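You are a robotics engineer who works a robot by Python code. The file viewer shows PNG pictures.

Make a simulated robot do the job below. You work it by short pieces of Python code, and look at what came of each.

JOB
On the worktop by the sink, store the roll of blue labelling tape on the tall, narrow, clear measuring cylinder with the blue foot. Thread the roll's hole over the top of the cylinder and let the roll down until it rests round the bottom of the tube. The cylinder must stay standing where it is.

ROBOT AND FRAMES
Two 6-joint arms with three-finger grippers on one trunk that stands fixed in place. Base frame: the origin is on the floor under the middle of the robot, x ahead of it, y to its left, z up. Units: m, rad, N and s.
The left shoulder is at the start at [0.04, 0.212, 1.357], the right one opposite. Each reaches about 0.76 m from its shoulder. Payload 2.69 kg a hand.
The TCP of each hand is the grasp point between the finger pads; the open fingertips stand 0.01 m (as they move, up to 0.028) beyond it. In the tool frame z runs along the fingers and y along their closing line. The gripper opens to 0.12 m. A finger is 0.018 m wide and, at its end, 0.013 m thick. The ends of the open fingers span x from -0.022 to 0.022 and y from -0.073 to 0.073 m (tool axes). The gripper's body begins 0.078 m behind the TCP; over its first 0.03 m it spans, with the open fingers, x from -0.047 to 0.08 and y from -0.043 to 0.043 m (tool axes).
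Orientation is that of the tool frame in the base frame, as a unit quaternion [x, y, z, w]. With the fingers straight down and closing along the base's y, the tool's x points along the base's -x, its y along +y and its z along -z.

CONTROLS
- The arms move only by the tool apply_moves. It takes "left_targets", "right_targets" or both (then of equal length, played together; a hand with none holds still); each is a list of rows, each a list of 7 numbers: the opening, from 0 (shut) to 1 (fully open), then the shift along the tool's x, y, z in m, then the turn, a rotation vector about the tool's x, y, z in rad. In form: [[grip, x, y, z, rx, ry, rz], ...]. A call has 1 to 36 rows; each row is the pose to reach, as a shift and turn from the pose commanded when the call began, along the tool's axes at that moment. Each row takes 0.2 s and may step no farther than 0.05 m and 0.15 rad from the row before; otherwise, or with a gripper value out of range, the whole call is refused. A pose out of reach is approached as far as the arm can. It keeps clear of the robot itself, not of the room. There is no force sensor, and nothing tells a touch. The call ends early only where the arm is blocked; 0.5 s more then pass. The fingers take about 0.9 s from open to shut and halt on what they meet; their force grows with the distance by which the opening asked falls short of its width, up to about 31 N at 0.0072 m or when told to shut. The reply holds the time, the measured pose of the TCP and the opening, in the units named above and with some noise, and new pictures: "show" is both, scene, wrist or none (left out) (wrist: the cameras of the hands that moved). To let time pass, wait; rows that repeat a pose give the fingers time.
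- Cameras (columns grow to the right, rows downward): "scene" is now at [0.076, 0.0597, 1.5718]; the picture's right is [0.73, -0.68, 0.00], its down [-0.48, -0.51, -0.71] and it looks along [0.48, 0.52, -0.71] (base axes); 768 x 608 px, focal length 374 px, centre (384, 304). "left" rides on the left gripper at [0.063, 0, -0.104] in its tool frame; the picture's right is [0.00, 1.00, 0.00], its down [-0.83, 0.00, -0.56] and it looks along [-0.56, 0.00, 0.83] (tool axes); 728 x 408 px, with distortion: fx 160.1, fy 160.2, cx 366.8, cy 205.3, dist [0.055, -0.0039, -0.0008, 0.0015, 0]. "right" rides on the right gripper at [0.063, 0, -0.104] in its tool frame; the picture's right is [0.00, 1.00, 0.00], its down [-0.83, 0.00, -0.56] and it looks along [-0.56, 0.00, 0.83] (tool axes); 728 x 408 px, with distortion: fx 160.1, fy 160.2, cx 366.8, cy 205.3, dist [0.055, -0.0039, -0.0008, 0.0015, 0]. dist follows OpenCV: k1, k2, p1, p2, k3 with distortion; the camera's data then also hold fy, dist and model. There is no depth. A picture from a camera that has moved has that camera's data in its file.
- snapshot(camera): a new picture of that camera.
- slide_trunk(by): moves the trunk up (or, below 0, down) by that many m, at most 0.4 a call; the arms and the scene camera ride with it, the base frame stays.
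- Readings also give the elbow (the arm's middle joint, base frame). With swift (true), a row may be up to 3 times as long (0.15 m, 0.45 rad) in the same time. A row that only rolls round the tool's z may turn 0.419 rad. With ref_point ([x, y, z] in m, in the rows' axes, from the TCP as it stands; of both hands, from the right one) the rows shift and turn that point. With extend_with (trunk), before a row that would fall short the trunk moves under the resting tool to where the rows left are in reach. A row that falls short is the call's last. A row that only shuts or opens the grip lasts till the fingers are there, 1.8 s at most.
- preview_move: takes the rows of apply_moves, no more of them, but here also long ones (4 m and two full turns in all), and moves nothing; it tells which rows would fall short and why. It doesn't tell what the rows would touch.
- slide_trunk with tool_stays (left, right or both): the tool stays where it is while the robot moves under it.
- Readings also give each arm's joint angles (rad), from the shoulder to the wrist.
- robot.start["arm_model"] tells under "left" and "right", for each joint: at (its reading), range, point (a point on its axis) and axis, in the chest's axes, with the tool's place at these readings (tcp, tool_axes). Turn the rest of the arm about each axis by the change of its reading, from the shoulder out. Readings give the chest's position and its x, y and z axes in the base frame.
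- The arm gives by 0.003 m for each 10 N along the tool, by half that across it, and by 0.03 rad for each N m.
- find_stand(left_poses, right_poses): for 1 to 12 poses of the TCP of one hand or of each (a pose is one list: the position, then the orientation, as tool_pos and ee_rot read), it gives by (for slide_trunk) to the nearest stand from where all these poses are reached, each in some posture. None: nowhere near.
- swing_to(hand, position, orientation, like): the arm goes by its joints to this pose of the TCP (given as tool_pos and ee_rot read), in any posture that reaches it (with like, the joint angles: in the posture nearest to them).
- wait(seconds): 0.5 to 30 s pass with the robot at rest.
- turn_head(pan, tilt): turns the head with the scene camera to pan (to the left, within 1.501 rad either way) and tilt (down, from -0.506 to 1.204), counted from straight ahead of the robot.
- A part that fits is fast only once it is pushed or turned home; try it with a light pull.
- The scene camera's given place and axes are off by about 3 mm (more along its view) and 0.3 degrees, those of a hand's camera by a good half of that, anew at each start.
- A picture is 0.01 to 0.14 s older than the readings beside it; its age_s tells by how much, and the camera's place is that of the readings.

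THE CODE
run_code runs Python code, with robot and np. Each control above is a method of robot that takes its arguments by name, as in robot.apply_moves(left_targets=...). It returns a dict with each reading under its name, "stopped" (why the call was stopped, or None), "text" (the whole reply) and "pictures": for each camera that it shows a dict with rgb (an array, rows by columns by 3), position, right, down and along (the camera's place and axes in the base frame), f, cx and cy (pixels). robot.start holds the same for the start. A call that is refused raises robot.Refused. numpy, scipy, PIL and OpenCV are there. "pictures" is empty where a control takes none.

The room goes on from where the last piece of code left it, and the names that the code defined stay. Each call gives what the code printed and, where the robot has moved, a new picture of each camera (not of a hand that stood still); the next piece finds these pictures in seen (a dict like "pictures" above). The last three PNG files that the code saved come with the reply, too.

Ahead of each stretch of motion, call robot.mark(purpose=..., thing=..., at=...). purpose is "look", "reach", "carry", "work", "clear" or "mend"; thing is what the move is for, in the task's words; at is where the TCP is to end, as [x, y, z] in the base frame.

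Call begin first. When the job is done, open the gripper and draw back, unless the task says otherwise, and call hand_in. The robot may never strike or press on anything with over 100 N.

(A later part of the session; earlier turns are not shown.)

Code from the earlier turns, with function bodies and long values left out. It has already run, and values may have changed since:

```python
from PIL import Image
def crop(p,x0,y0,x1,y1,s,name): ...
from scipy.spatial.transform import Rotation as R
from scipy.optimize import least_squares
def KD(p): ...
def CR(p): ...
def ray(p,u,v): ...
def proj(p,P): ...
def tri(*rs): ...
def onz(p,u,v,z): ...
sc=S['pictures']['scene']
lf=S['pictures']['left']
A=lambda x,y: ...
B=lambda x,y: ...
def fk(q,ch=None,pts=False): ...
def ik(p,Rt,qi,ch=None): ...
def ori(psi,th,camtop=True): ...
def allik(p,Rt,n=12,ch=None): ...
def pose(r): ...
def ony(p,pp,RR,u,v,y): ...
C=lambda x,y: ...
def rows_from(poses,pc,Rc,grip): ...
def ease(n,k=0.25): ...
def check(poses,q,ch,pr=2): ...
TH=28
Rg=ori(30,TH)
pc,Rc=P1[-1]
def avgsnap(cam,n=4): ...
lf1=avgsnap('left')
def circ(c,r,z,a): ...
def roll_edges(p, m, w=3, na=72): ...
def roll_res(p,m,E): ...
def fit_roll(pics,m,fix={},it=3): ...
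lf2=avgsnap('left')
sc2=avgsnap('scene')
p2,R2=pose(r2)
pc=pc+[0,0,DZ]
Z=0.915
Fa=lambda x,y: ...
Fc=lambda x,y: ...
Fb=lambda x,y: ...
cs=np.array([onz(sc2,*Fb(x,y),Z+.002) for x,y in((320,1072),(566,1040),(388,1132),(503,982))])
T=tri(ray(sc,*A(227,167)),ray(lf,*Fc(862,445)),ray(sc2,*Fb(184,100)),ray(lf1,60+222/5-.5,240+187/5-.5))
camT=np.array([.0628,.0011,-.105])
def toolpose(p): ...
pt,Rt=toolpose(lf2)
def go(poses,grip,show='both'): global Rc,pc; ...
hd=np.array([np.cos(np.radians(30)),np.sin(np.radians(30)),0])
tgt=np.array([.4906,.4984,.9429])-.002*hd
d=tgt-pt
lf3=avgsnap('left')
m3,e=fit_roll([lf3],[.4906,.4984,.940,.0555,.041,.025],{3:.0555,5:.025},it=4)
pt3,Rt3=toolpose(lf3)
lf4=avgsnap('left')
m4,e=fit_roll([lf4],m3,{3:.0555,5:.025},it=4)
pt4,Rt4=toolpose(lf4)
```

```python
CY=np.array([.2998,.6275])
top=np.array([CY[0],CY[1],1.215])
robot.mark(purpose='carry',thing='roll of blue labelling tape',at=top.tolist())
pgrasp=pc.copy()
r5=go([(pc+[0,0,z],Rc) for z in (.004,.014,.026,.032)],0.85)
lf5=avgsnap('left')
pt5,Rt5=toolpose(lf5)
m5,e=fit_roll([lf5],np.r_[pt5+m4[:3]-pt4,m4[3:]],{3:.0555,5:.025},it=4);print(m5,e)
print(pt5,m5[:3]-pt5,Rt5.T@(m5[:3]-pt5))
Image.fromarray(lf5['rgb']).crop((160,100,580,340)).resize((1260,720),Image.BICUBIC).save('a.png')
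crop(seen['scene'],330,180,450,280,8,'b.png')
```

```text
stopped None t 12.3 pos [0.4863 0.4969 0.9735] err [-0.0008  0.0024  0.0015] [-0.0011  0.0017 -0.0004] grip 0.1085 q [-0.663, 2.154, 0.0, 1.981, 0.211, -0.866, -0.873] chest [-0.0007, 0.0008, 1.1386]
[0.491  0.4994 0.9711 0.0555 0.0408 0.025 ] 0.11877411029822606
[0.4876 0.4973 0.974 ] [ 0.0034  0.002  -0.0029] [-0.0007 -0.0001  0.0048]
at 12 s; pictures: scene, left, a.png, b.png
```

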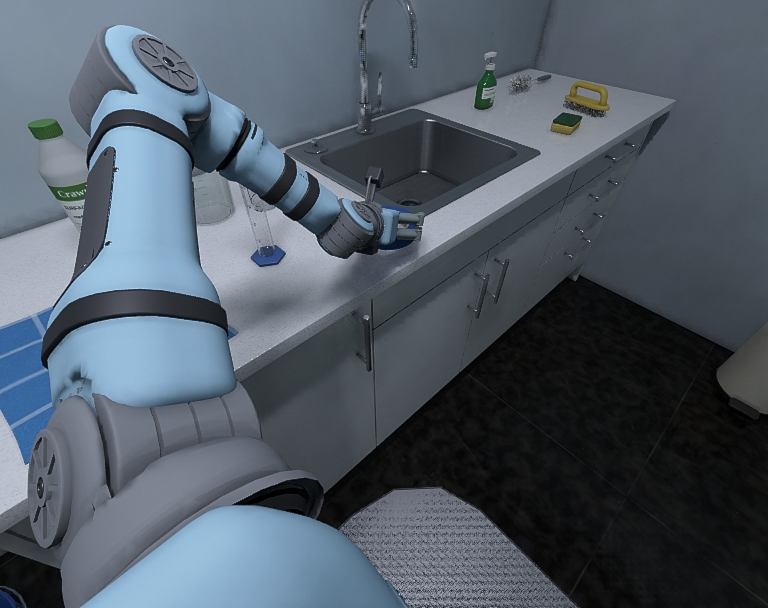

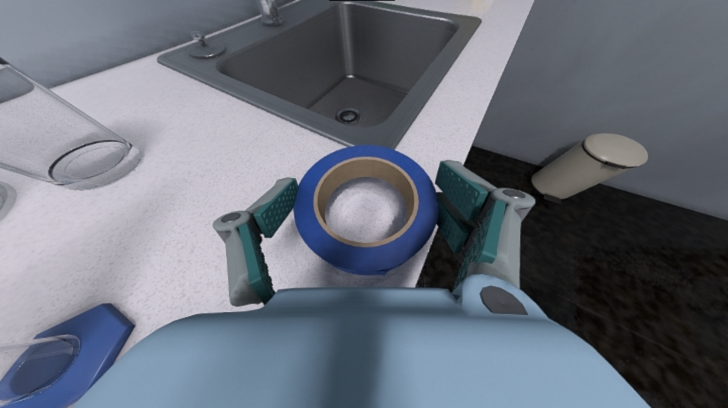

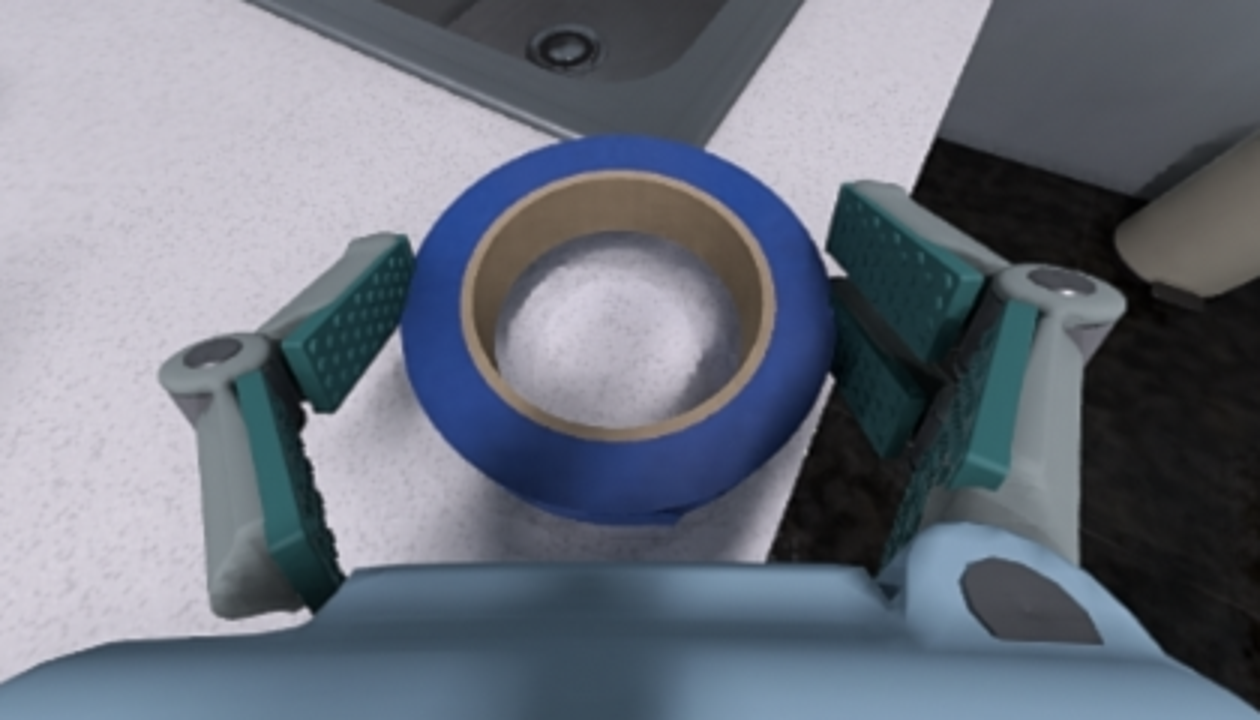

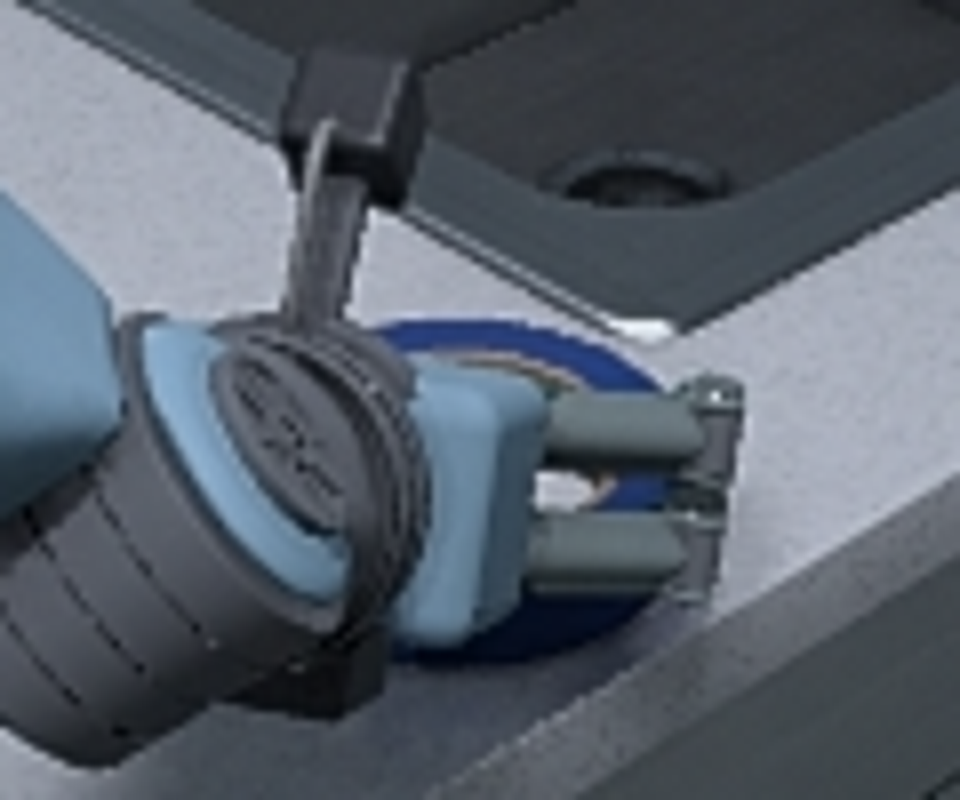

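```python
PSI=100
Rp=ori(PSI,TH)
rollT=np.array([-.0007,0,.0048])
def tcp_for(c,z,Rm): 
    o=Rm@rollT; return np.array([c[0]-o[0],c[1]-o[1],z])
top=tcp_for(CY,1.218,Rp)
a=pc.copy();PC=[]
for s in ease(24,.22):
    zf=1-(1-min(1,s/.78))**2; xf=np.clip((s-.1)/.9,0,1)**2
    PC.append((np.r_[a[:2]+(top-a)[:2]*xf,a[2]+(top-a)[2]*zf],ori(30+(PSI-30)*np.clip(s,0,1)**1.4,TH)))
ch=np.array(r5['chest position'])
check(PC,np.array(r5['left_joint angles']),ch,3)
hp=np.array([[x,y,z] for x in(-.024,.024) for y in(-.085,.085) for z in(.016,-.02,-.055)]+[[x,y,z] for x in(-.047,.04) for y in(-.045,.045) for z in(-.078,-.13)])
for i,(p,Rm) in enumerate(PC):
    Pw=np.r_[hp@Rm.T+p,circ(p,.056,p[2]-.028,np.linspace(0,6.28,24))]
    dd=np.hypot(np.maximum(0,np.linalg.norm(Pw[:,:2]-CY,axis=1)-.02),np.maximum(0,Pw[:,2]-1.167))
    print(i,round(dd.min(),3),end='; ')
print(robot.preview_move(left_targets=rows_from(PC,pc,Rc,.85))['text'])
```

```text
0 [0.487 0.495 0.975] [-0.66  2.16  1.99  0.22 -0.87 -0.87] e0.0000 dq0.01 elb [0.16 0.46 1.25] wr [0.32 0.4  1.08] [0 0]
3 [0.487 0.495 1.021] [-0.5   2.17  2.01  0.42 -0.87 -1.04] e0.0000 dq0.09 elb [0.14 0.45 1.27] wr [0.32 0.39 1.12] [0.021 0.02 ]
6 [0.483 0.497 1.097] [-0.33  2.33  1.98  0.78 -0.89 -1.18] e0.0000 dq0.12 elb [0.13 0.43 1.32] wr [0.33 0.37 1.2 ] [0.025 0.049]
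9 [0.467 0.508 1.158] [-0.24  2.48  1.9   1.1  -0.94 -1.29] e0.0000 dq0.10 elb [0.12 0.39 1.36] wr [0.34 0.36 1.26] [0.02  0.061]
12 [0.44  0.527 1.197] [-0.2   2.56  1.81  1.3  -1.07 -1.36] e0.0000 dq0.06 elb [0.12 0.37 1.37] wr [0.34 0.36 1.3 ] [0.017 0.071]
15 [0.4   0.555 1.216] [-0.19  2.56  1.74  1.39 -1.26 -1.36] e0.0000 dq0.07 elb [0.11 0.37 1.37] wr [0.35 0.37 1.32] [0.018 0.079]
18 [0.349 0.59  1.218] [-0.17  2.47  1.68  1.37 -1.48 -1.33] e0.0000 dq0.08 elb [0.1  0.39 1.36] wr [0.34 0.4  1.32] [0.022 0.085]
21 [0.309 0.618 1.218] [-0.14  2.38  1.62  1.32 -1.64 -1.33] e0.0000 dq0.04 elb [0.1  0.41 1.34] wr [0.34 0.43 1.32] [0.012 0.042]
23 [0.3   0.624 1.218] [-0.14  2.36  1.61  1.3  -1.67 -1.33] e0.0000 dq0.01 elb [0.09 0.42 1.34] wr [0.33 0.43 1.32] [0.002 0.008]
0 0.109; 1 0.109; 2 0.11; 3 0.11; 4 0.111; 5 0.112; 6 0.112; 7 0.11; 8 0.106; 9 0.1; 10 0.091; 11 0.08; 12 0.067; 13 0.056; 14 0.045; 15 0.037; 16 0.031; 17 0.024; 18 0.023; 19 0.023; 20 0.025; 21 0.033; 22 0.038; 23 0.04; every row is in reach
at 12 s; pictures: scene
```

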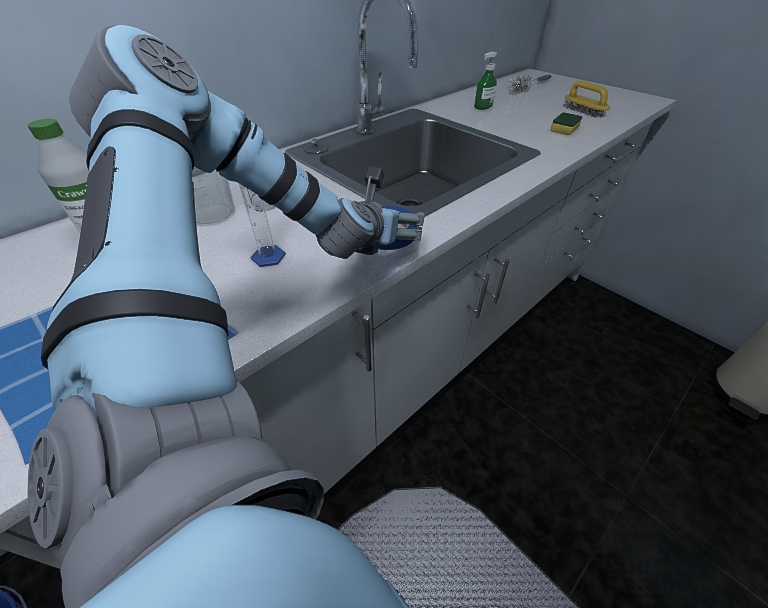

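```python
PC=[]
for s in ease(24,.22):
    zf=1-(1-min(1,s/.78))**2; xf=np.clip((s-.1)/.9,0,1)**2
    PC.append((np.r_[a[:2]+(top-a)[:2]*xf,a[2]+(top-a)[2]*zf],ori(30+(PSI-30)*np.clip(s,0,1)**2.0,TH)))
check(PC,np.array(r5['left_joint angles']),ch,3)
r6=go(PC,.85)
lf6=avgsnap('left');sc6=avgsnap('scene')
Image.fromarray(lf6['rgb']).crop((260,120,480,300)).resize((1100,900),Image.BICUBIC).save('a.png')
crop(sc6,160,40,340,290,4,'b.png')
```

```text
0 [0.487 0.495 0.975] [-0.66  2.16  1.99  0.22 -0.87 -0.87] e0.0000 dq0.01 elb [0.16 0.46 1.25] wr [0.32 0.4  1.08] [0 0]
3 [0.487 0.495 1.021] [-0.48  2.13  2.01  0.41 -0.85 -1.09] e0.0000 dq0.09 elb [0.14 0.46 1.27] wr [0.32 0.4  1.12] [0.021 0.006]
6 [0.483 0.497 1.097] [-0.26  2.21  1.99  0.74 -0.85 -1.32] e0.0000 dq0.11 elb [0.11 0.45 1.3 ] wr [0.32 0.39 1.2 ] [0.025 0.027]
9 [0.467 0.508 1.158] [-0.14  2.33  1.94  1.02 -0.9  -1.44] e0.0000 dq0.08 elb [0.1  0.42 1.34] wr [0.32 0.38 1.26] [0.02  0.048]
12 [0.44  0.527 1.197] [-0.09  2.42  1.88  1.2  -1.02 -1.48] e0.0000 dq0.05 elb [0.09 0.41 1.36] wr [0.32 0.38 1.3 ] [0.017 0.069]
15 [0.4   0.555 1.216] [-0.08  2.46  1.82  1.29 -1.22 -1.44] e0.0000 dq0.07 elb [0.08 0.4  1.36] wr [0.32 0.38 1.32] [0.018 0.09 ]
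18 [0.349 0.59  1.218] [-0.1   2.42  1.74  1.31 -1.46 -1.37] e0.0000 dq0.09 elb [0.09 0.41 1.36] wr [0.33 0.4  1.32] [0.022 0.11 ]
21 [0.309 0.618 1.218] [-0.13  2.37  1.64  1.31 -1.64 -1.33] e0.0000 dq0.04 elb [0.09 0.42 1.34] wr [0.33 0.42 1.32] [0.012 0.06 ]
23 [0.3   0.624 1.218] [-0.14  2.36  1.61  1.3  -1.67 -1.33] e0.0000 dq0.01 elb [0.09 0.42 1.34] wr [0.33 0.43 1.32] [0.002 0.012]
stopped None t 17.4 pos [0.3007 0.6254 1.2195] err [0.0002 0.0018 0.0015] [-0.0028 -0.0016 -0.0019] grip 0.1085 q [-0.127, 2.356, 0.0, 1.602, 1.299, -1.667, -1.346] chest [-0.0007, 0.0009, 1.1386]
at 17 s; pictures: scene, left, a.png, b.png
```

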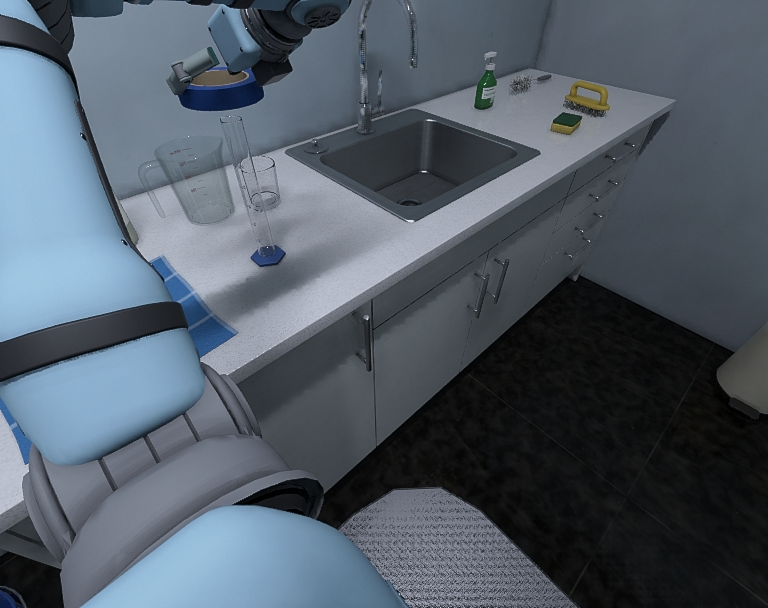

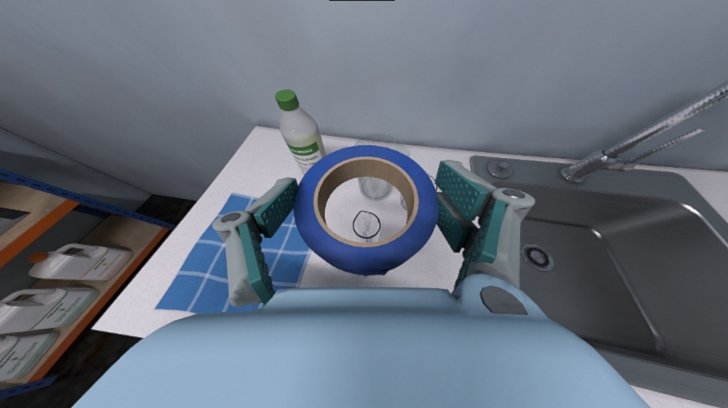

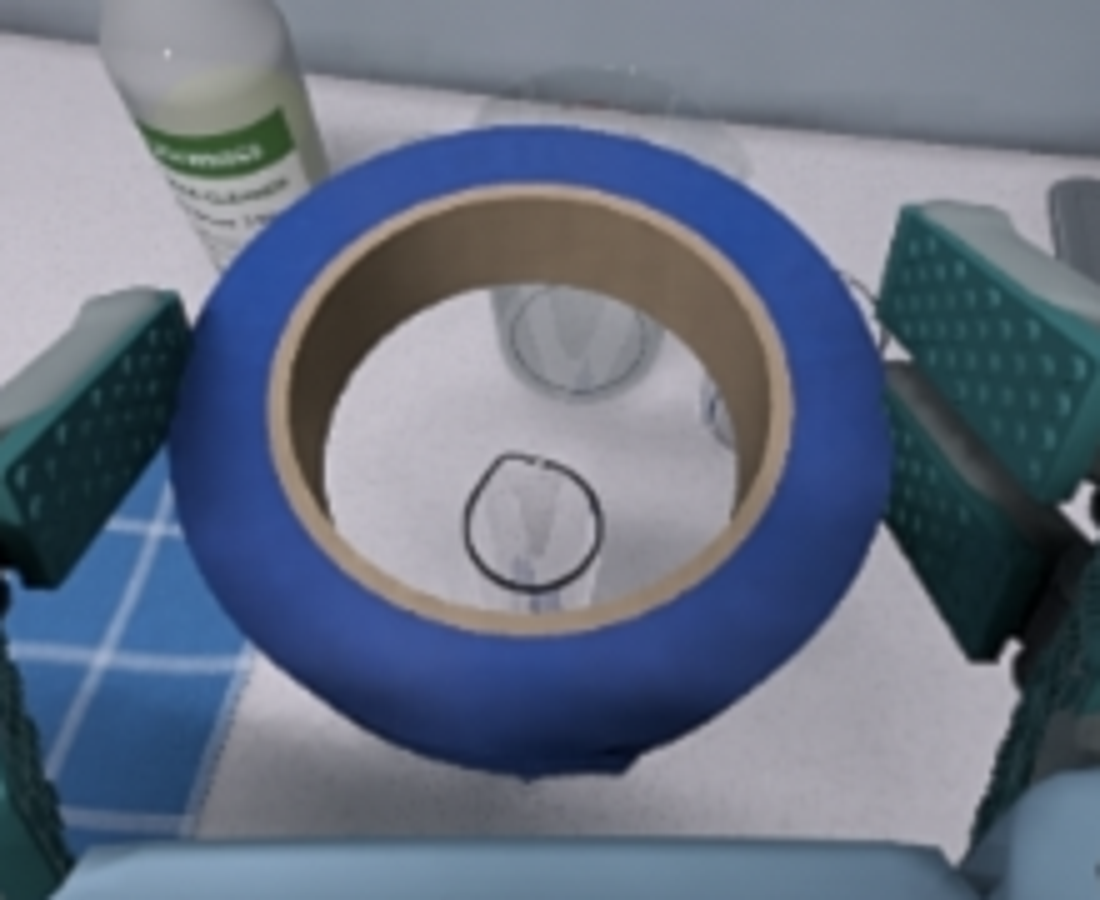

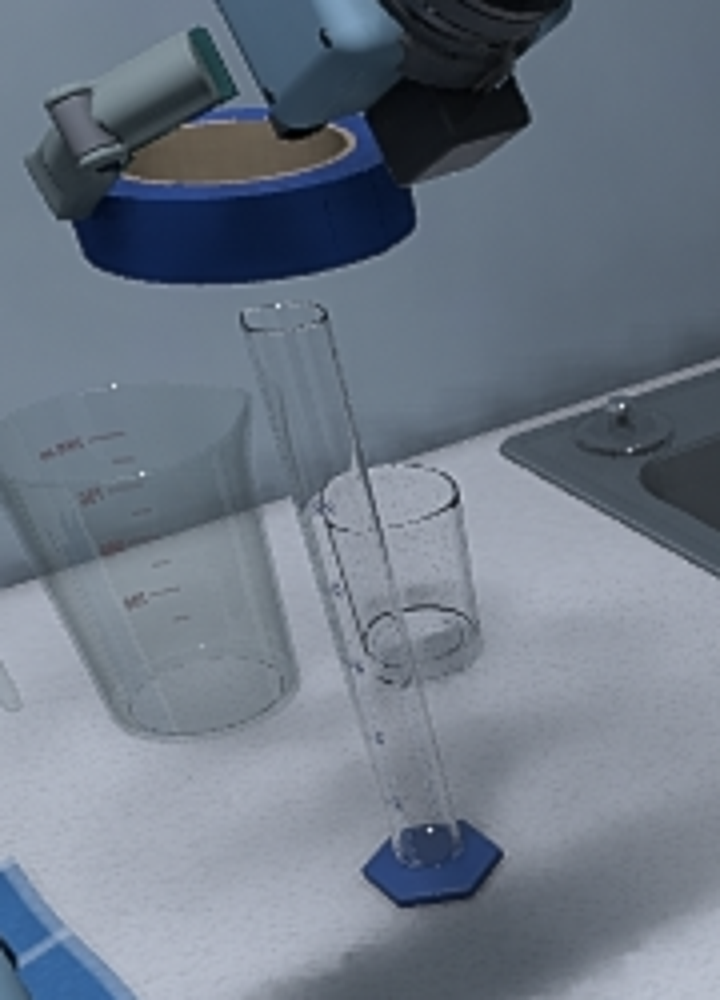

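```python
pt6,Rt6=toolpose(lf6)
m6,e=fit_roll([lf6],np.r_[pt6+Rt6@rollT,m4[3:]],{3:.0555,5:.025},it=4);print('roll',m6,e,Rt6.T@(m6[:3]-pt6))
Fd=lambda x,y:(260+x/5-.5,120+y/5-.5)
for z in (1.16,1.165,1.17):
    P=np.array([onz(lf6,*Fd(x,y),z) for x,y in((466,525),(602,527),(535,591),(560,467),(485,573),(585,572),(592,492))])
    f=least_squares(lambda x:np.linalg.norm(P[:,:2]-x[:2],axis=1)-x[2],[.3,.627,.015]).x
    print(z,f,f[:2]-m6[:2])
print('tri',tri(ray(lf6,*Fd(534,526)),ray(sc2,*Fb(186,100)),ray(lf,*Fc(862,445))))
ms,e=fit_roll([sc6],m6,{3:.0555,4:.041,5:.025},it=3);print('roll by scene',ms,e)
for y in(-.025,0,.025): print('box',ony(sc6,pt6,Rt6,260,85.8,y),ony(sc6,pt6,Rt6,291.5,70.5,y))
print('hole',[np.linalg.norm(onz(lf6,*Fd(x,y),m6[2])[:2]-m6[:2]) for x,y in((290,405),(770,405),(530,196),(530,612))])
```

```text
roll [0.2989 0.6295 1.2168 0.0555 0.0408 0.025 ] 0.12917473243733613 [-0.0007  0.      0.0048]
1.16 [0.2998 0.6267 0.015 ] [ 0.0009 -0.0028]
1.165 [0.3002 0.6248 0.0145] [ 0.0013 -0.0047]
1.17 [0.3005 0.6229 0.0141] [ 0.0016 -0.0066]
tri (array([0.3007, 0.6249, 1.1639]), [np.float64(0.0005387967394350403), np.float64(0.0034767372324390625), np.float64(0.00303870343169848)])
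roll by scene [0.3039 0.632  1.2144 0.0555 0.041  0.025 ] 0.5051722272862357
box [-0.0495 -0.025  -0.1157] [-0.0564 -0.025  -0.1767]
box [-0.0427  0.     -0.0807] [-0.0501  0.     -0.147 ]
box [-0.0359  0.025  -0.0457] [-0.0439  0.025  -0.1172]
hole [np.float64(0.0373728432279695), np.float64(0.037416008488444515), np.float64(0.03787695136475024), np.float64(0.03754345934420042)]
at 17 s; pictures: none, as the robot has not moved
```

```python
a=pc.copy();b=np.array([a[0]+.001,a[1]-.004,pgrasp[2]+.022])
PD=[]
for s in ease(18,.25):
    k=min(1,s/.08)
    PD.append((np.r_[a[:2]+(b-a)[:2]*k,a[2]+(b-a)[2]*s],Rp))
pv=robot.preview_move(left_targets=rows_from(PD,pc,Rc,.85))['text'];print(pv)
assert 'every row' in pv
r7=go(PD,.85)
lf7=avgsnap('left');sc7=avgsnap('scene')
Image.fromarray(lf7['rgb']).crop((260,120,480,300)).resize((1100,900),Image.BICUBIC).save('a.png')
crop(sc7,200,100,380,300,5,'b.png')
```

```text
every row is in reach
stopped None t 21.3 pos [0.3016 0.6211 0.962 ] err [0.0001 0.0015 0.    ] [-0.0028 -0.0016 -0.0019] grip 0.1085 q [-0.735, 2.154, 0.0, 1.822, 1.03, -1.489, -0.623] chest [-0.0007, 0.0008, 1.1386]
at 21 s; pictures: scene, left, a.png, b.png
```

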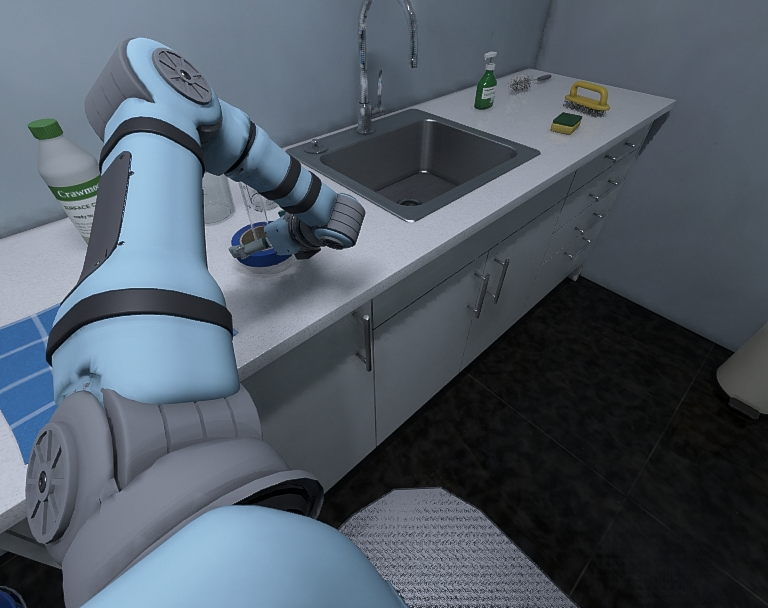

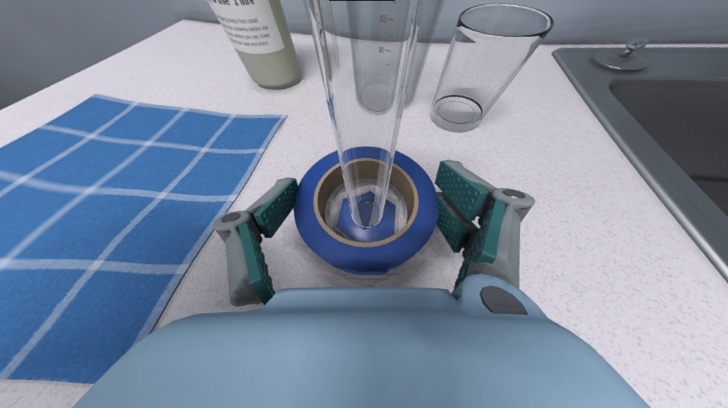

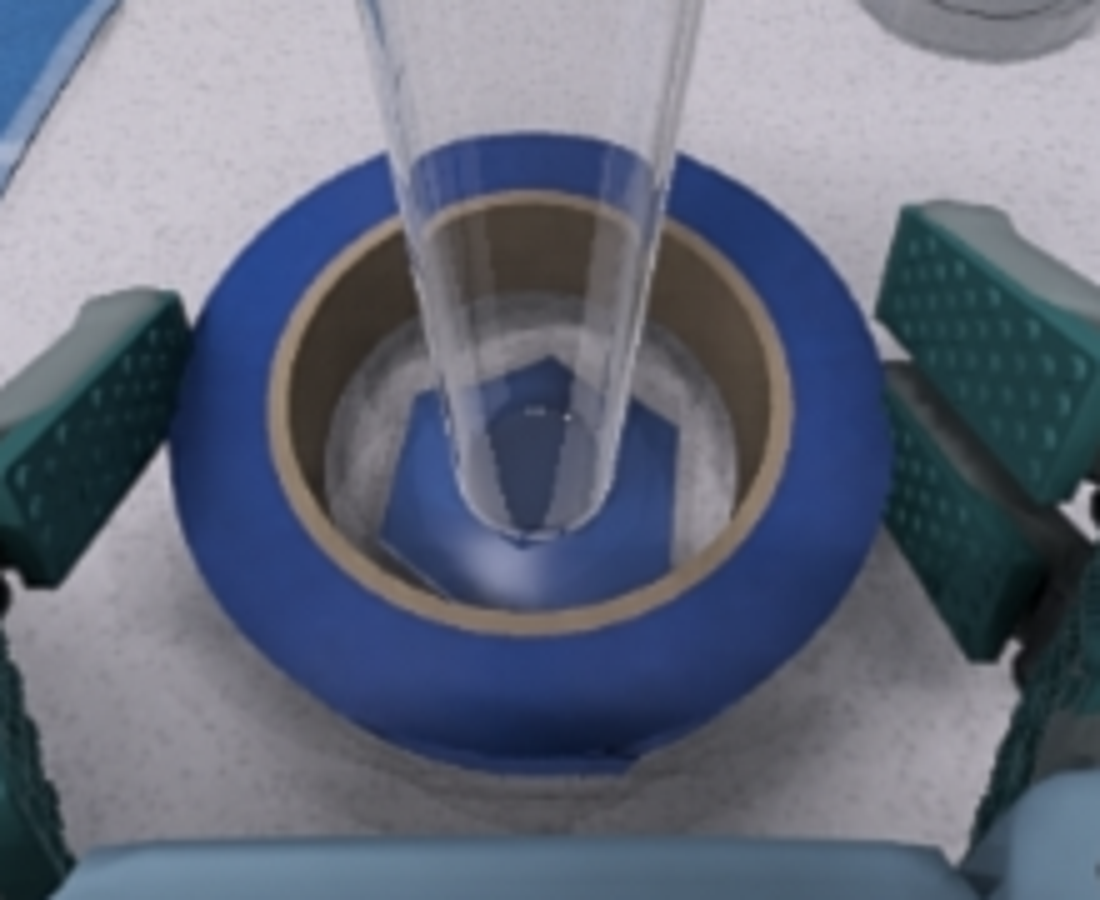

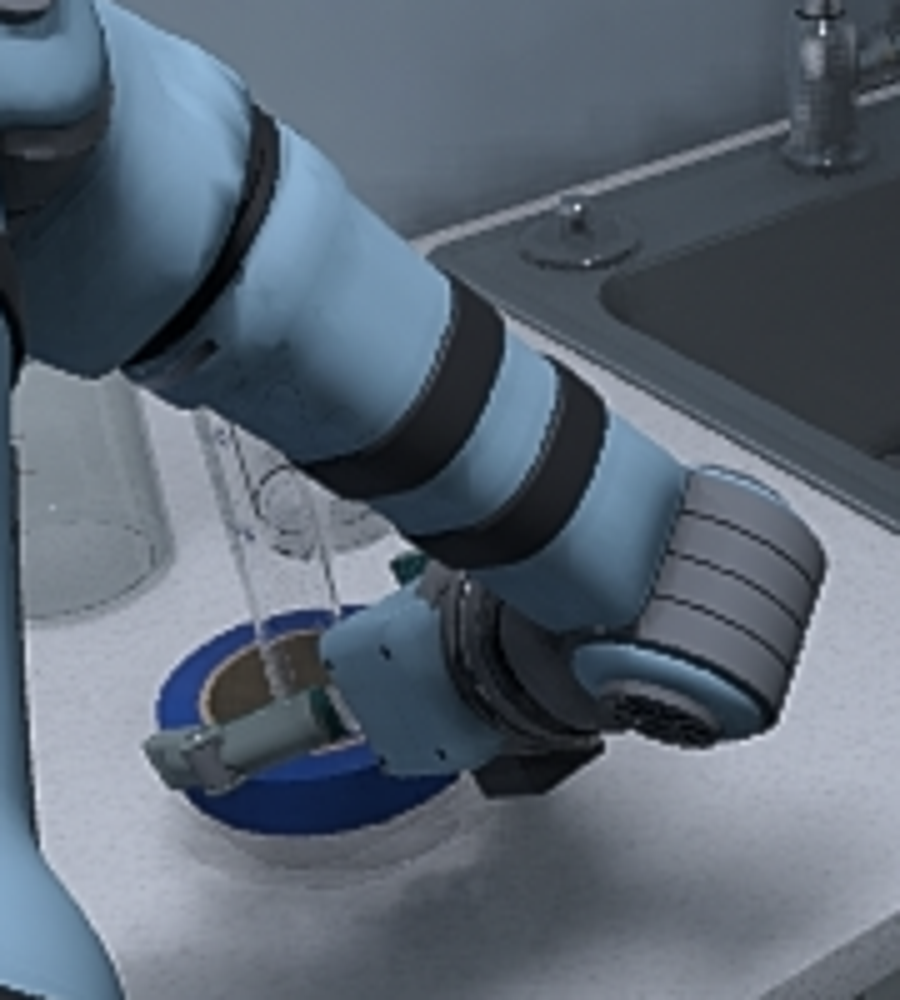

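```python
pt7,Rt7=toolpose(lf7)
m7,e=fit_roll([lf7],np.r_[pt7+Rt7@rollT,m4[3:]],{3:.0555,5:.025},it=4);print('roll',m7,e,Rt7.T@(m7[:3]-pt7),'tcp',pt7)
for z in (.917,.919,.921):
    P=np.array([onz(lf7,*Fd(x,y),z) for x,y in((383,537),(413,393),(551,355),(680,428))])
    def f(x): 
        an=x[3]-np.arange(4)*np.pi/3
        return (P[:,:2]-x[:2]-x[2]*np.c_[np.cos(an),np.sin(an)]).ravel()
    r=least_squares(f,[.3,.627,.033,3.7]);print(z,r.x,np.abs(r.fun).max(),r.x[:2]-m7[:2],r.x[:2]-(pt7+Rt7@rollT)[:2])
```

```text
roll [0.3001 0.6258 0.9591 0.0555 0.0407 0.025 ] 0.19453639558064578 [-0.0009  0.      0.0049] tcp [0.3008 0.622  0.9622]
0.917 [0.3003 0.6269 0.0326 3.6928] 0.0014627739563429845 [0.0001 0.001 ] [0.0002 0.001 ]
0.919 [0.3004 0.626  0.0321 3.6928] 0.0014432828655013344 [0.0003 0.0001] [0.0003 0.0001]
0.921 [0.3006 0.6251 0.0317 3.6928] 0.001423791500136981 [ 0.0005 -0.0008] [ 0.0005 -0.0008]
at 21 s; pictures: none, as the robot has not moved
```

```python
a=pc.copy();d=np.array([.0002,.0003,-.021])
robot.mark(purpose='carry',thing='roll of blue labelling tape',at=(a+d).tolist())
r8=go([(a+d*s,Rp) for s in(.2,.5,.78,.93,1)],.85)
lf8=avgsnap('left');sc8=avgsnap('scene')
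pt8,Rt8=toolpose(lf8)
m8,e=fit_roll([lf8],np.r_[pt8+Rt8@rollT,m4[3:]],{3:.0555,5:.025},it=4);print('roll',m8,e,Rt8.T@(m8[:3]-pt8),'tcp',pt8)
Image.fromarray(lf8['rgb']).crop((260,120,480,300)).resize((1100,900),Image.BICUBIC).save('a.png')
crop(sc8,220,200,340,300,8,'b.png')
```

```text
stopped None t 22.6 pos [0.3015 0.6225 0.9416] err [-0.0002  0.0026  0.0006] [-0.0028 -0.0016 -0.0019] grip 0.1085 q [-0.827, 2.187, 0.0, 1.796, 1.035, -1.431, -0.559] chest [-0.0007, 0.0009, 1.1386]
roll [0.301  0.6268 0.9397 0.0555 0.0407 0.025 ] 0.19120148859855574 [-0.0009  0.0001  0.0049] tcp [0.3016 0.623  0.9428]
at 23 s; pictures: scene, left, a.png, b.png
```

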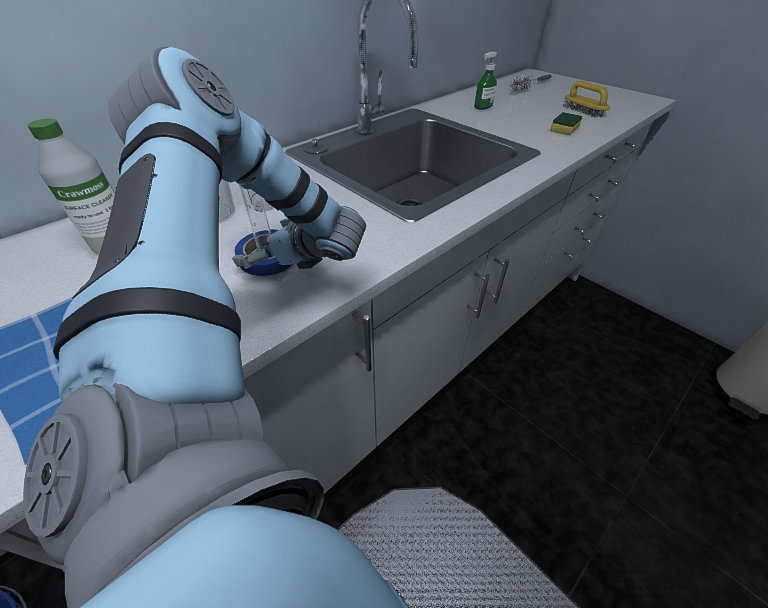

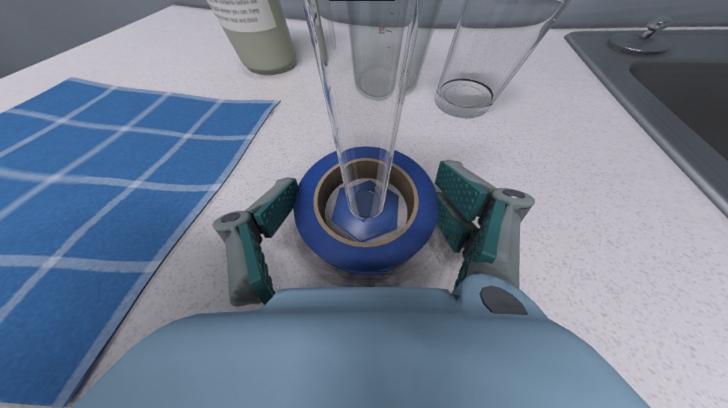

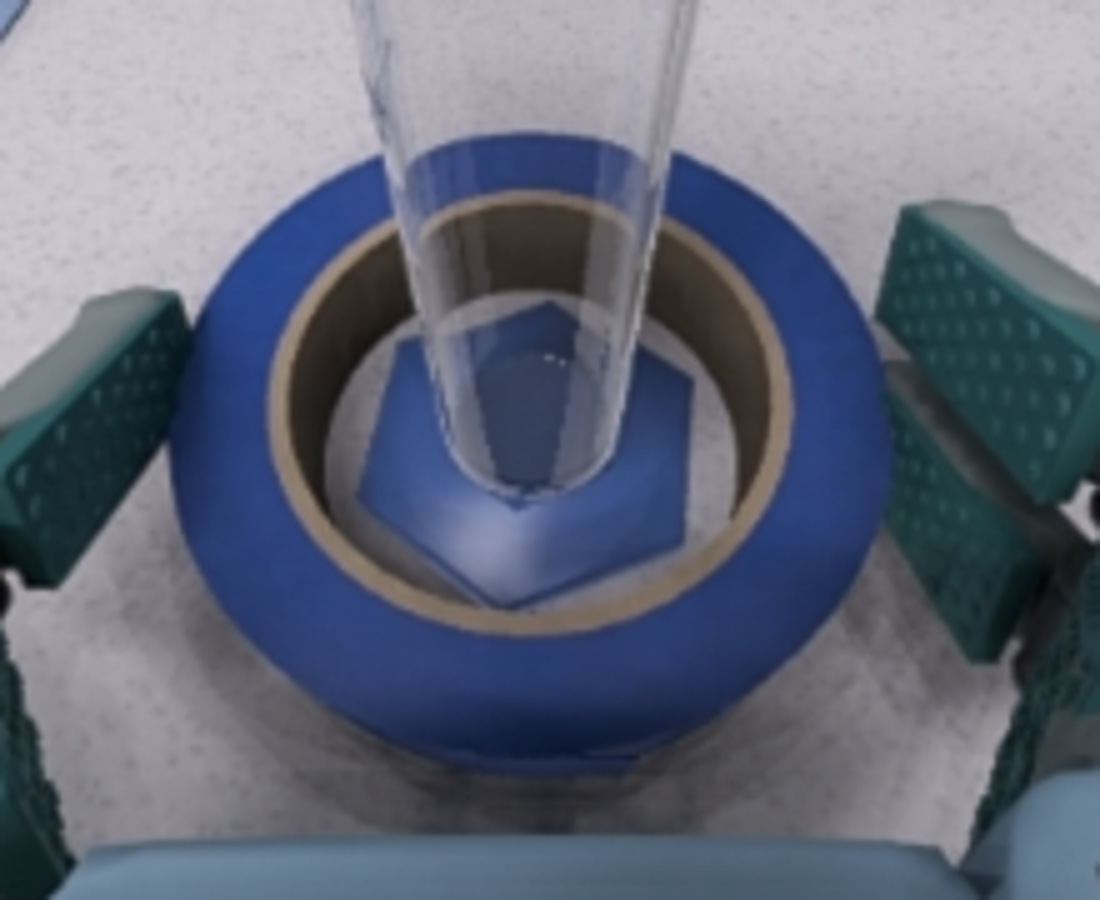

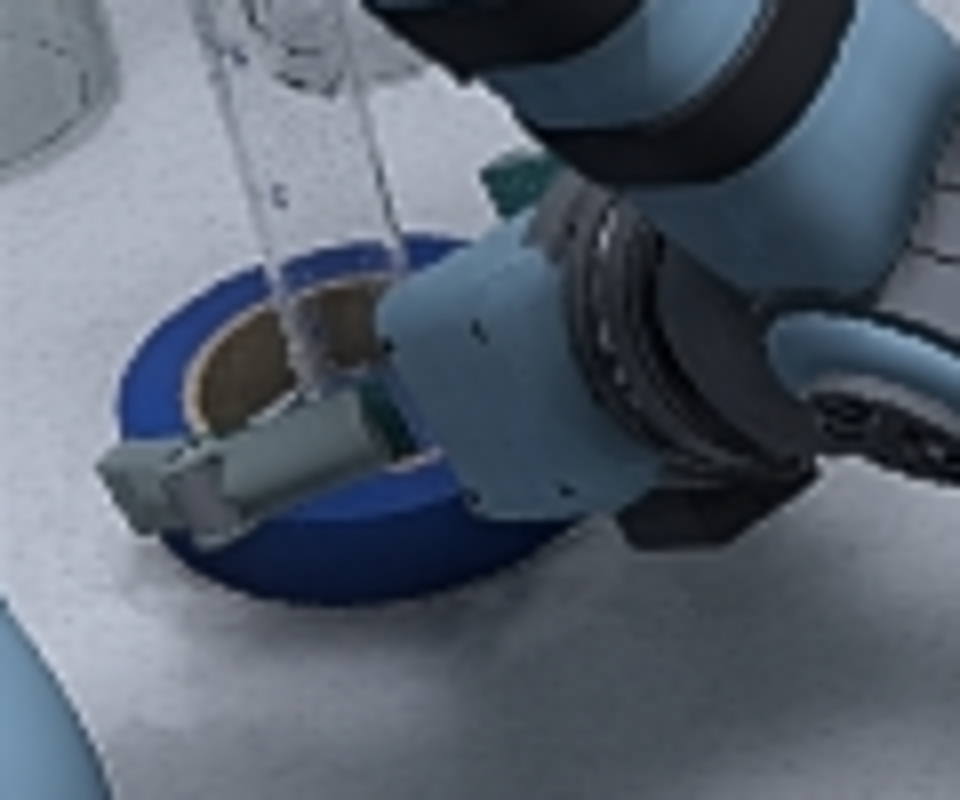

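```python
a=pc.copy();hd=np.array([np.cos(np.radians(PSI)),np.sin(np.radians(PSI)),0])
b=a-.10*hd+[0,0,.09]
PR=[(a,Rp)]*3+[(a+(b-a)*s,ori(PSI-15*np.clip((s-.3)/.7,0,1),TH)) for s in ease(9,.3)]
check(PR,np.array(r8['left_joint angles']),ch,2)
print(robot.preview_move(left_targets=rows_from(PR,pc,Rc,1.0))['text'])
```

```text
0 [0.302 0.62  0.941] [-0.85  2.21  1.79  1.05 -1.42 -0.54] e0.0000 dq0.02 elb [0.19 0.45 1.23] wr [0.34 0.43 1.04] [0 0]
2 [0.302 0.62  0.941] [-0.85  2.21  1.79  1.05 -1.42 -0.54] e0.0000 dq0.00 elb [0.19 0.45 1.23] wr [0.34 0.43 1.04] [0. 0.]
4 [0.304 0.608 0.952] [-0.81  2.23  1.83  1.08 -1.45 -0.54] e0.0000 dq0.03 elb [0.19 0.44 1.24] wr [0.34 0.42 1.06] [0.012 0.   ]
6 [0.309 0.578 0.979] [-0.72  2.29  1.95  1.12 -1.51 -0.52] e0.0000 dq0.08 elb [0.19 0.43 1.27] wr [0.33 0.39 1.08] [0.021 0.045]
8 [0.315 0.547 1.007] [-0.59  2.32  2.12  1.1  -1.55 -0.53] e0.0000 dq0.08 elb [0.17 0.43 1.29] wr [0.32 0.35 1.11] [0.021 0.059]
10 [0.319 0.524 1.028] [-0.51  2.38  2.22  1.11 -1.55 -0.54] e0.0000 dq0.04 elb [0.17 0.42 1.31] wr [0.3  0.33 1.13] [0.012 0.033]
11 [0.319 0.521 1.031] [-0.5   2.39  2.23  1.12 -1.54 -0.54] e0.0000 dq0.01 elb [0.17 0.41 1.31] wr [0.3  0.33 1.13] [0.004 0.011]
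every row is in reach
at 23 s; pictures: scene
```

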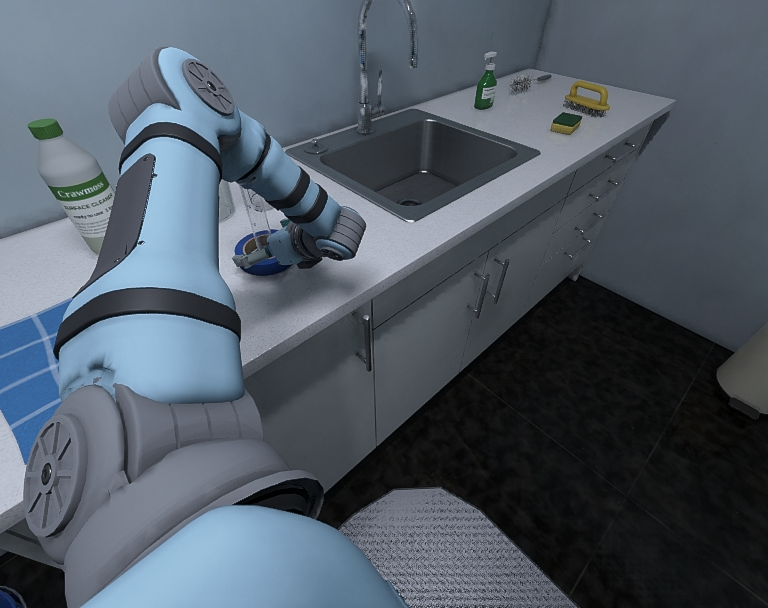

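```python
b=a-.125*hd+[0,0,.12]
PR=[(a+(b-a)*s,ori(PSI-22*np.clip((s-.25)/.75,0,1),TH)) for s in ease(10,.3)]
pv=robot.preview_move(left_targets=rows_from(PR,pc,Rc,1.0))['text'];print(pv)
assert 'every row' in pv
robot.mark(purpose='clear',thing='roll of blue labelling tape',at=b.tolist())
r9=go([(a,Rp)]*2,1.0,show='wrist')
assert r9['left_grip_width']>.117
r10=go(PR,1.0)
lf10=avgsnap('left');sc10=avgsnap('scene')
Image.fromarray(lf10['rgb']).crop((200,0,480,260)).resize((1120,1040),Image.BICUBIC).save('a.png')
crop(sc10,170,100,340,300,5,'b.png')
mf,e=fit_roll([lf10],m8,{3:.0555,5:.025},it=4);print('roll',mf,e)
print('tube top px (before)',proj(sc10,[.3017,.6249,1.1651]))
```

```text
every row is in reach
stopped None t 23.3 pos [0.3018 0.6227 0.9414] err [0.0001 0.0028 0.0004] [-0.0039 -0.0034  0.0037] grip 0.12 q [-0.836, 2.196, 0.0, 1.784, 1.051, -1.424, -0.557] chest [-0.0009, 0.0008, 1.1386]
stopped None t 25.7 pos [0.3231 0.4973 1.0616] err [-0.0003  0.0005  0.0006] [-0.0036  0.0032  0.0012] grip 0.12 q [-0.358, 2.431, 0.0, 2.342, 1.126, -1.522, -0.607] chest [-0.0009, 0.0005, 1.1386]
roll [0.2984 0.6282 0.939  0.0555 0.0413 0.025 ] 0.11786770435631254
tube top px (before) [[228.9526 117.5904]]
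at 26 s; pictures: scene, left, a.png, b.png
```

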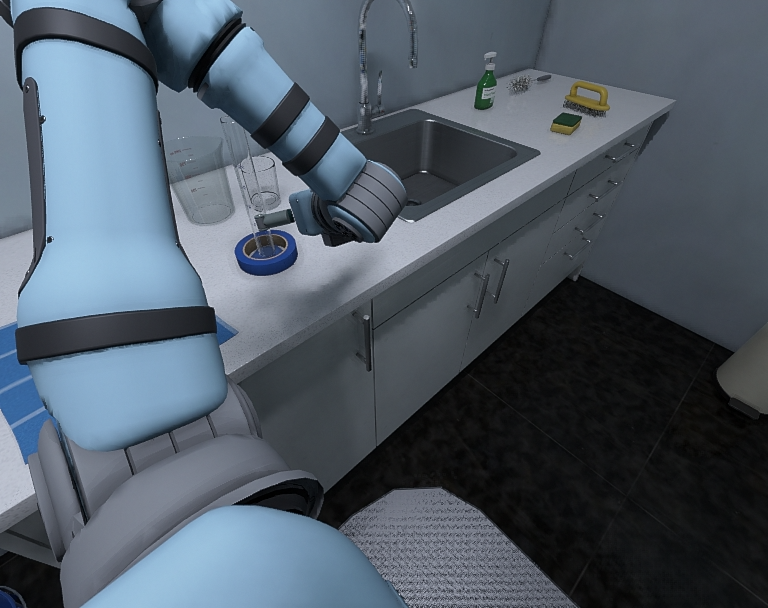

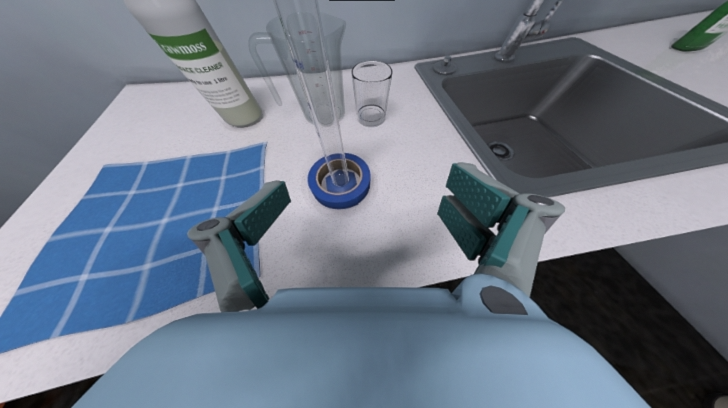

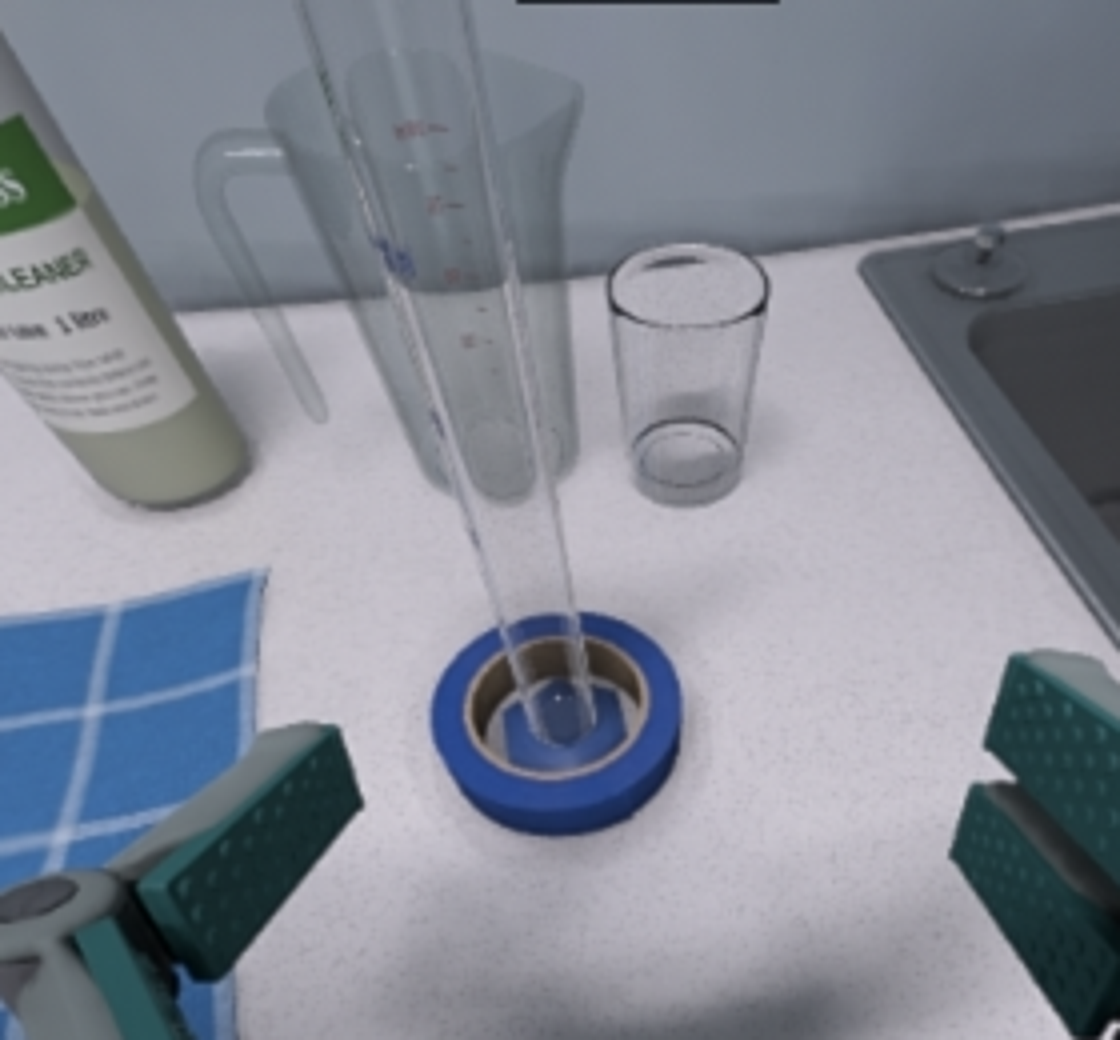

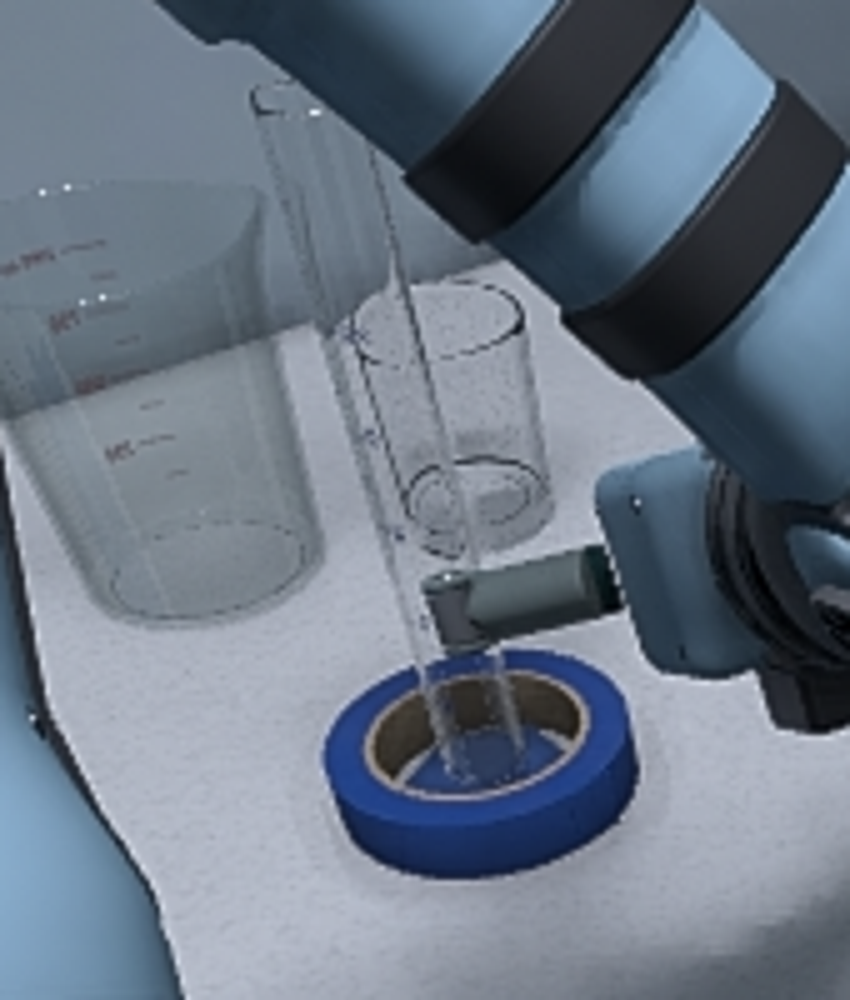

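Request:
hand_in()

```text
Handed in.
```

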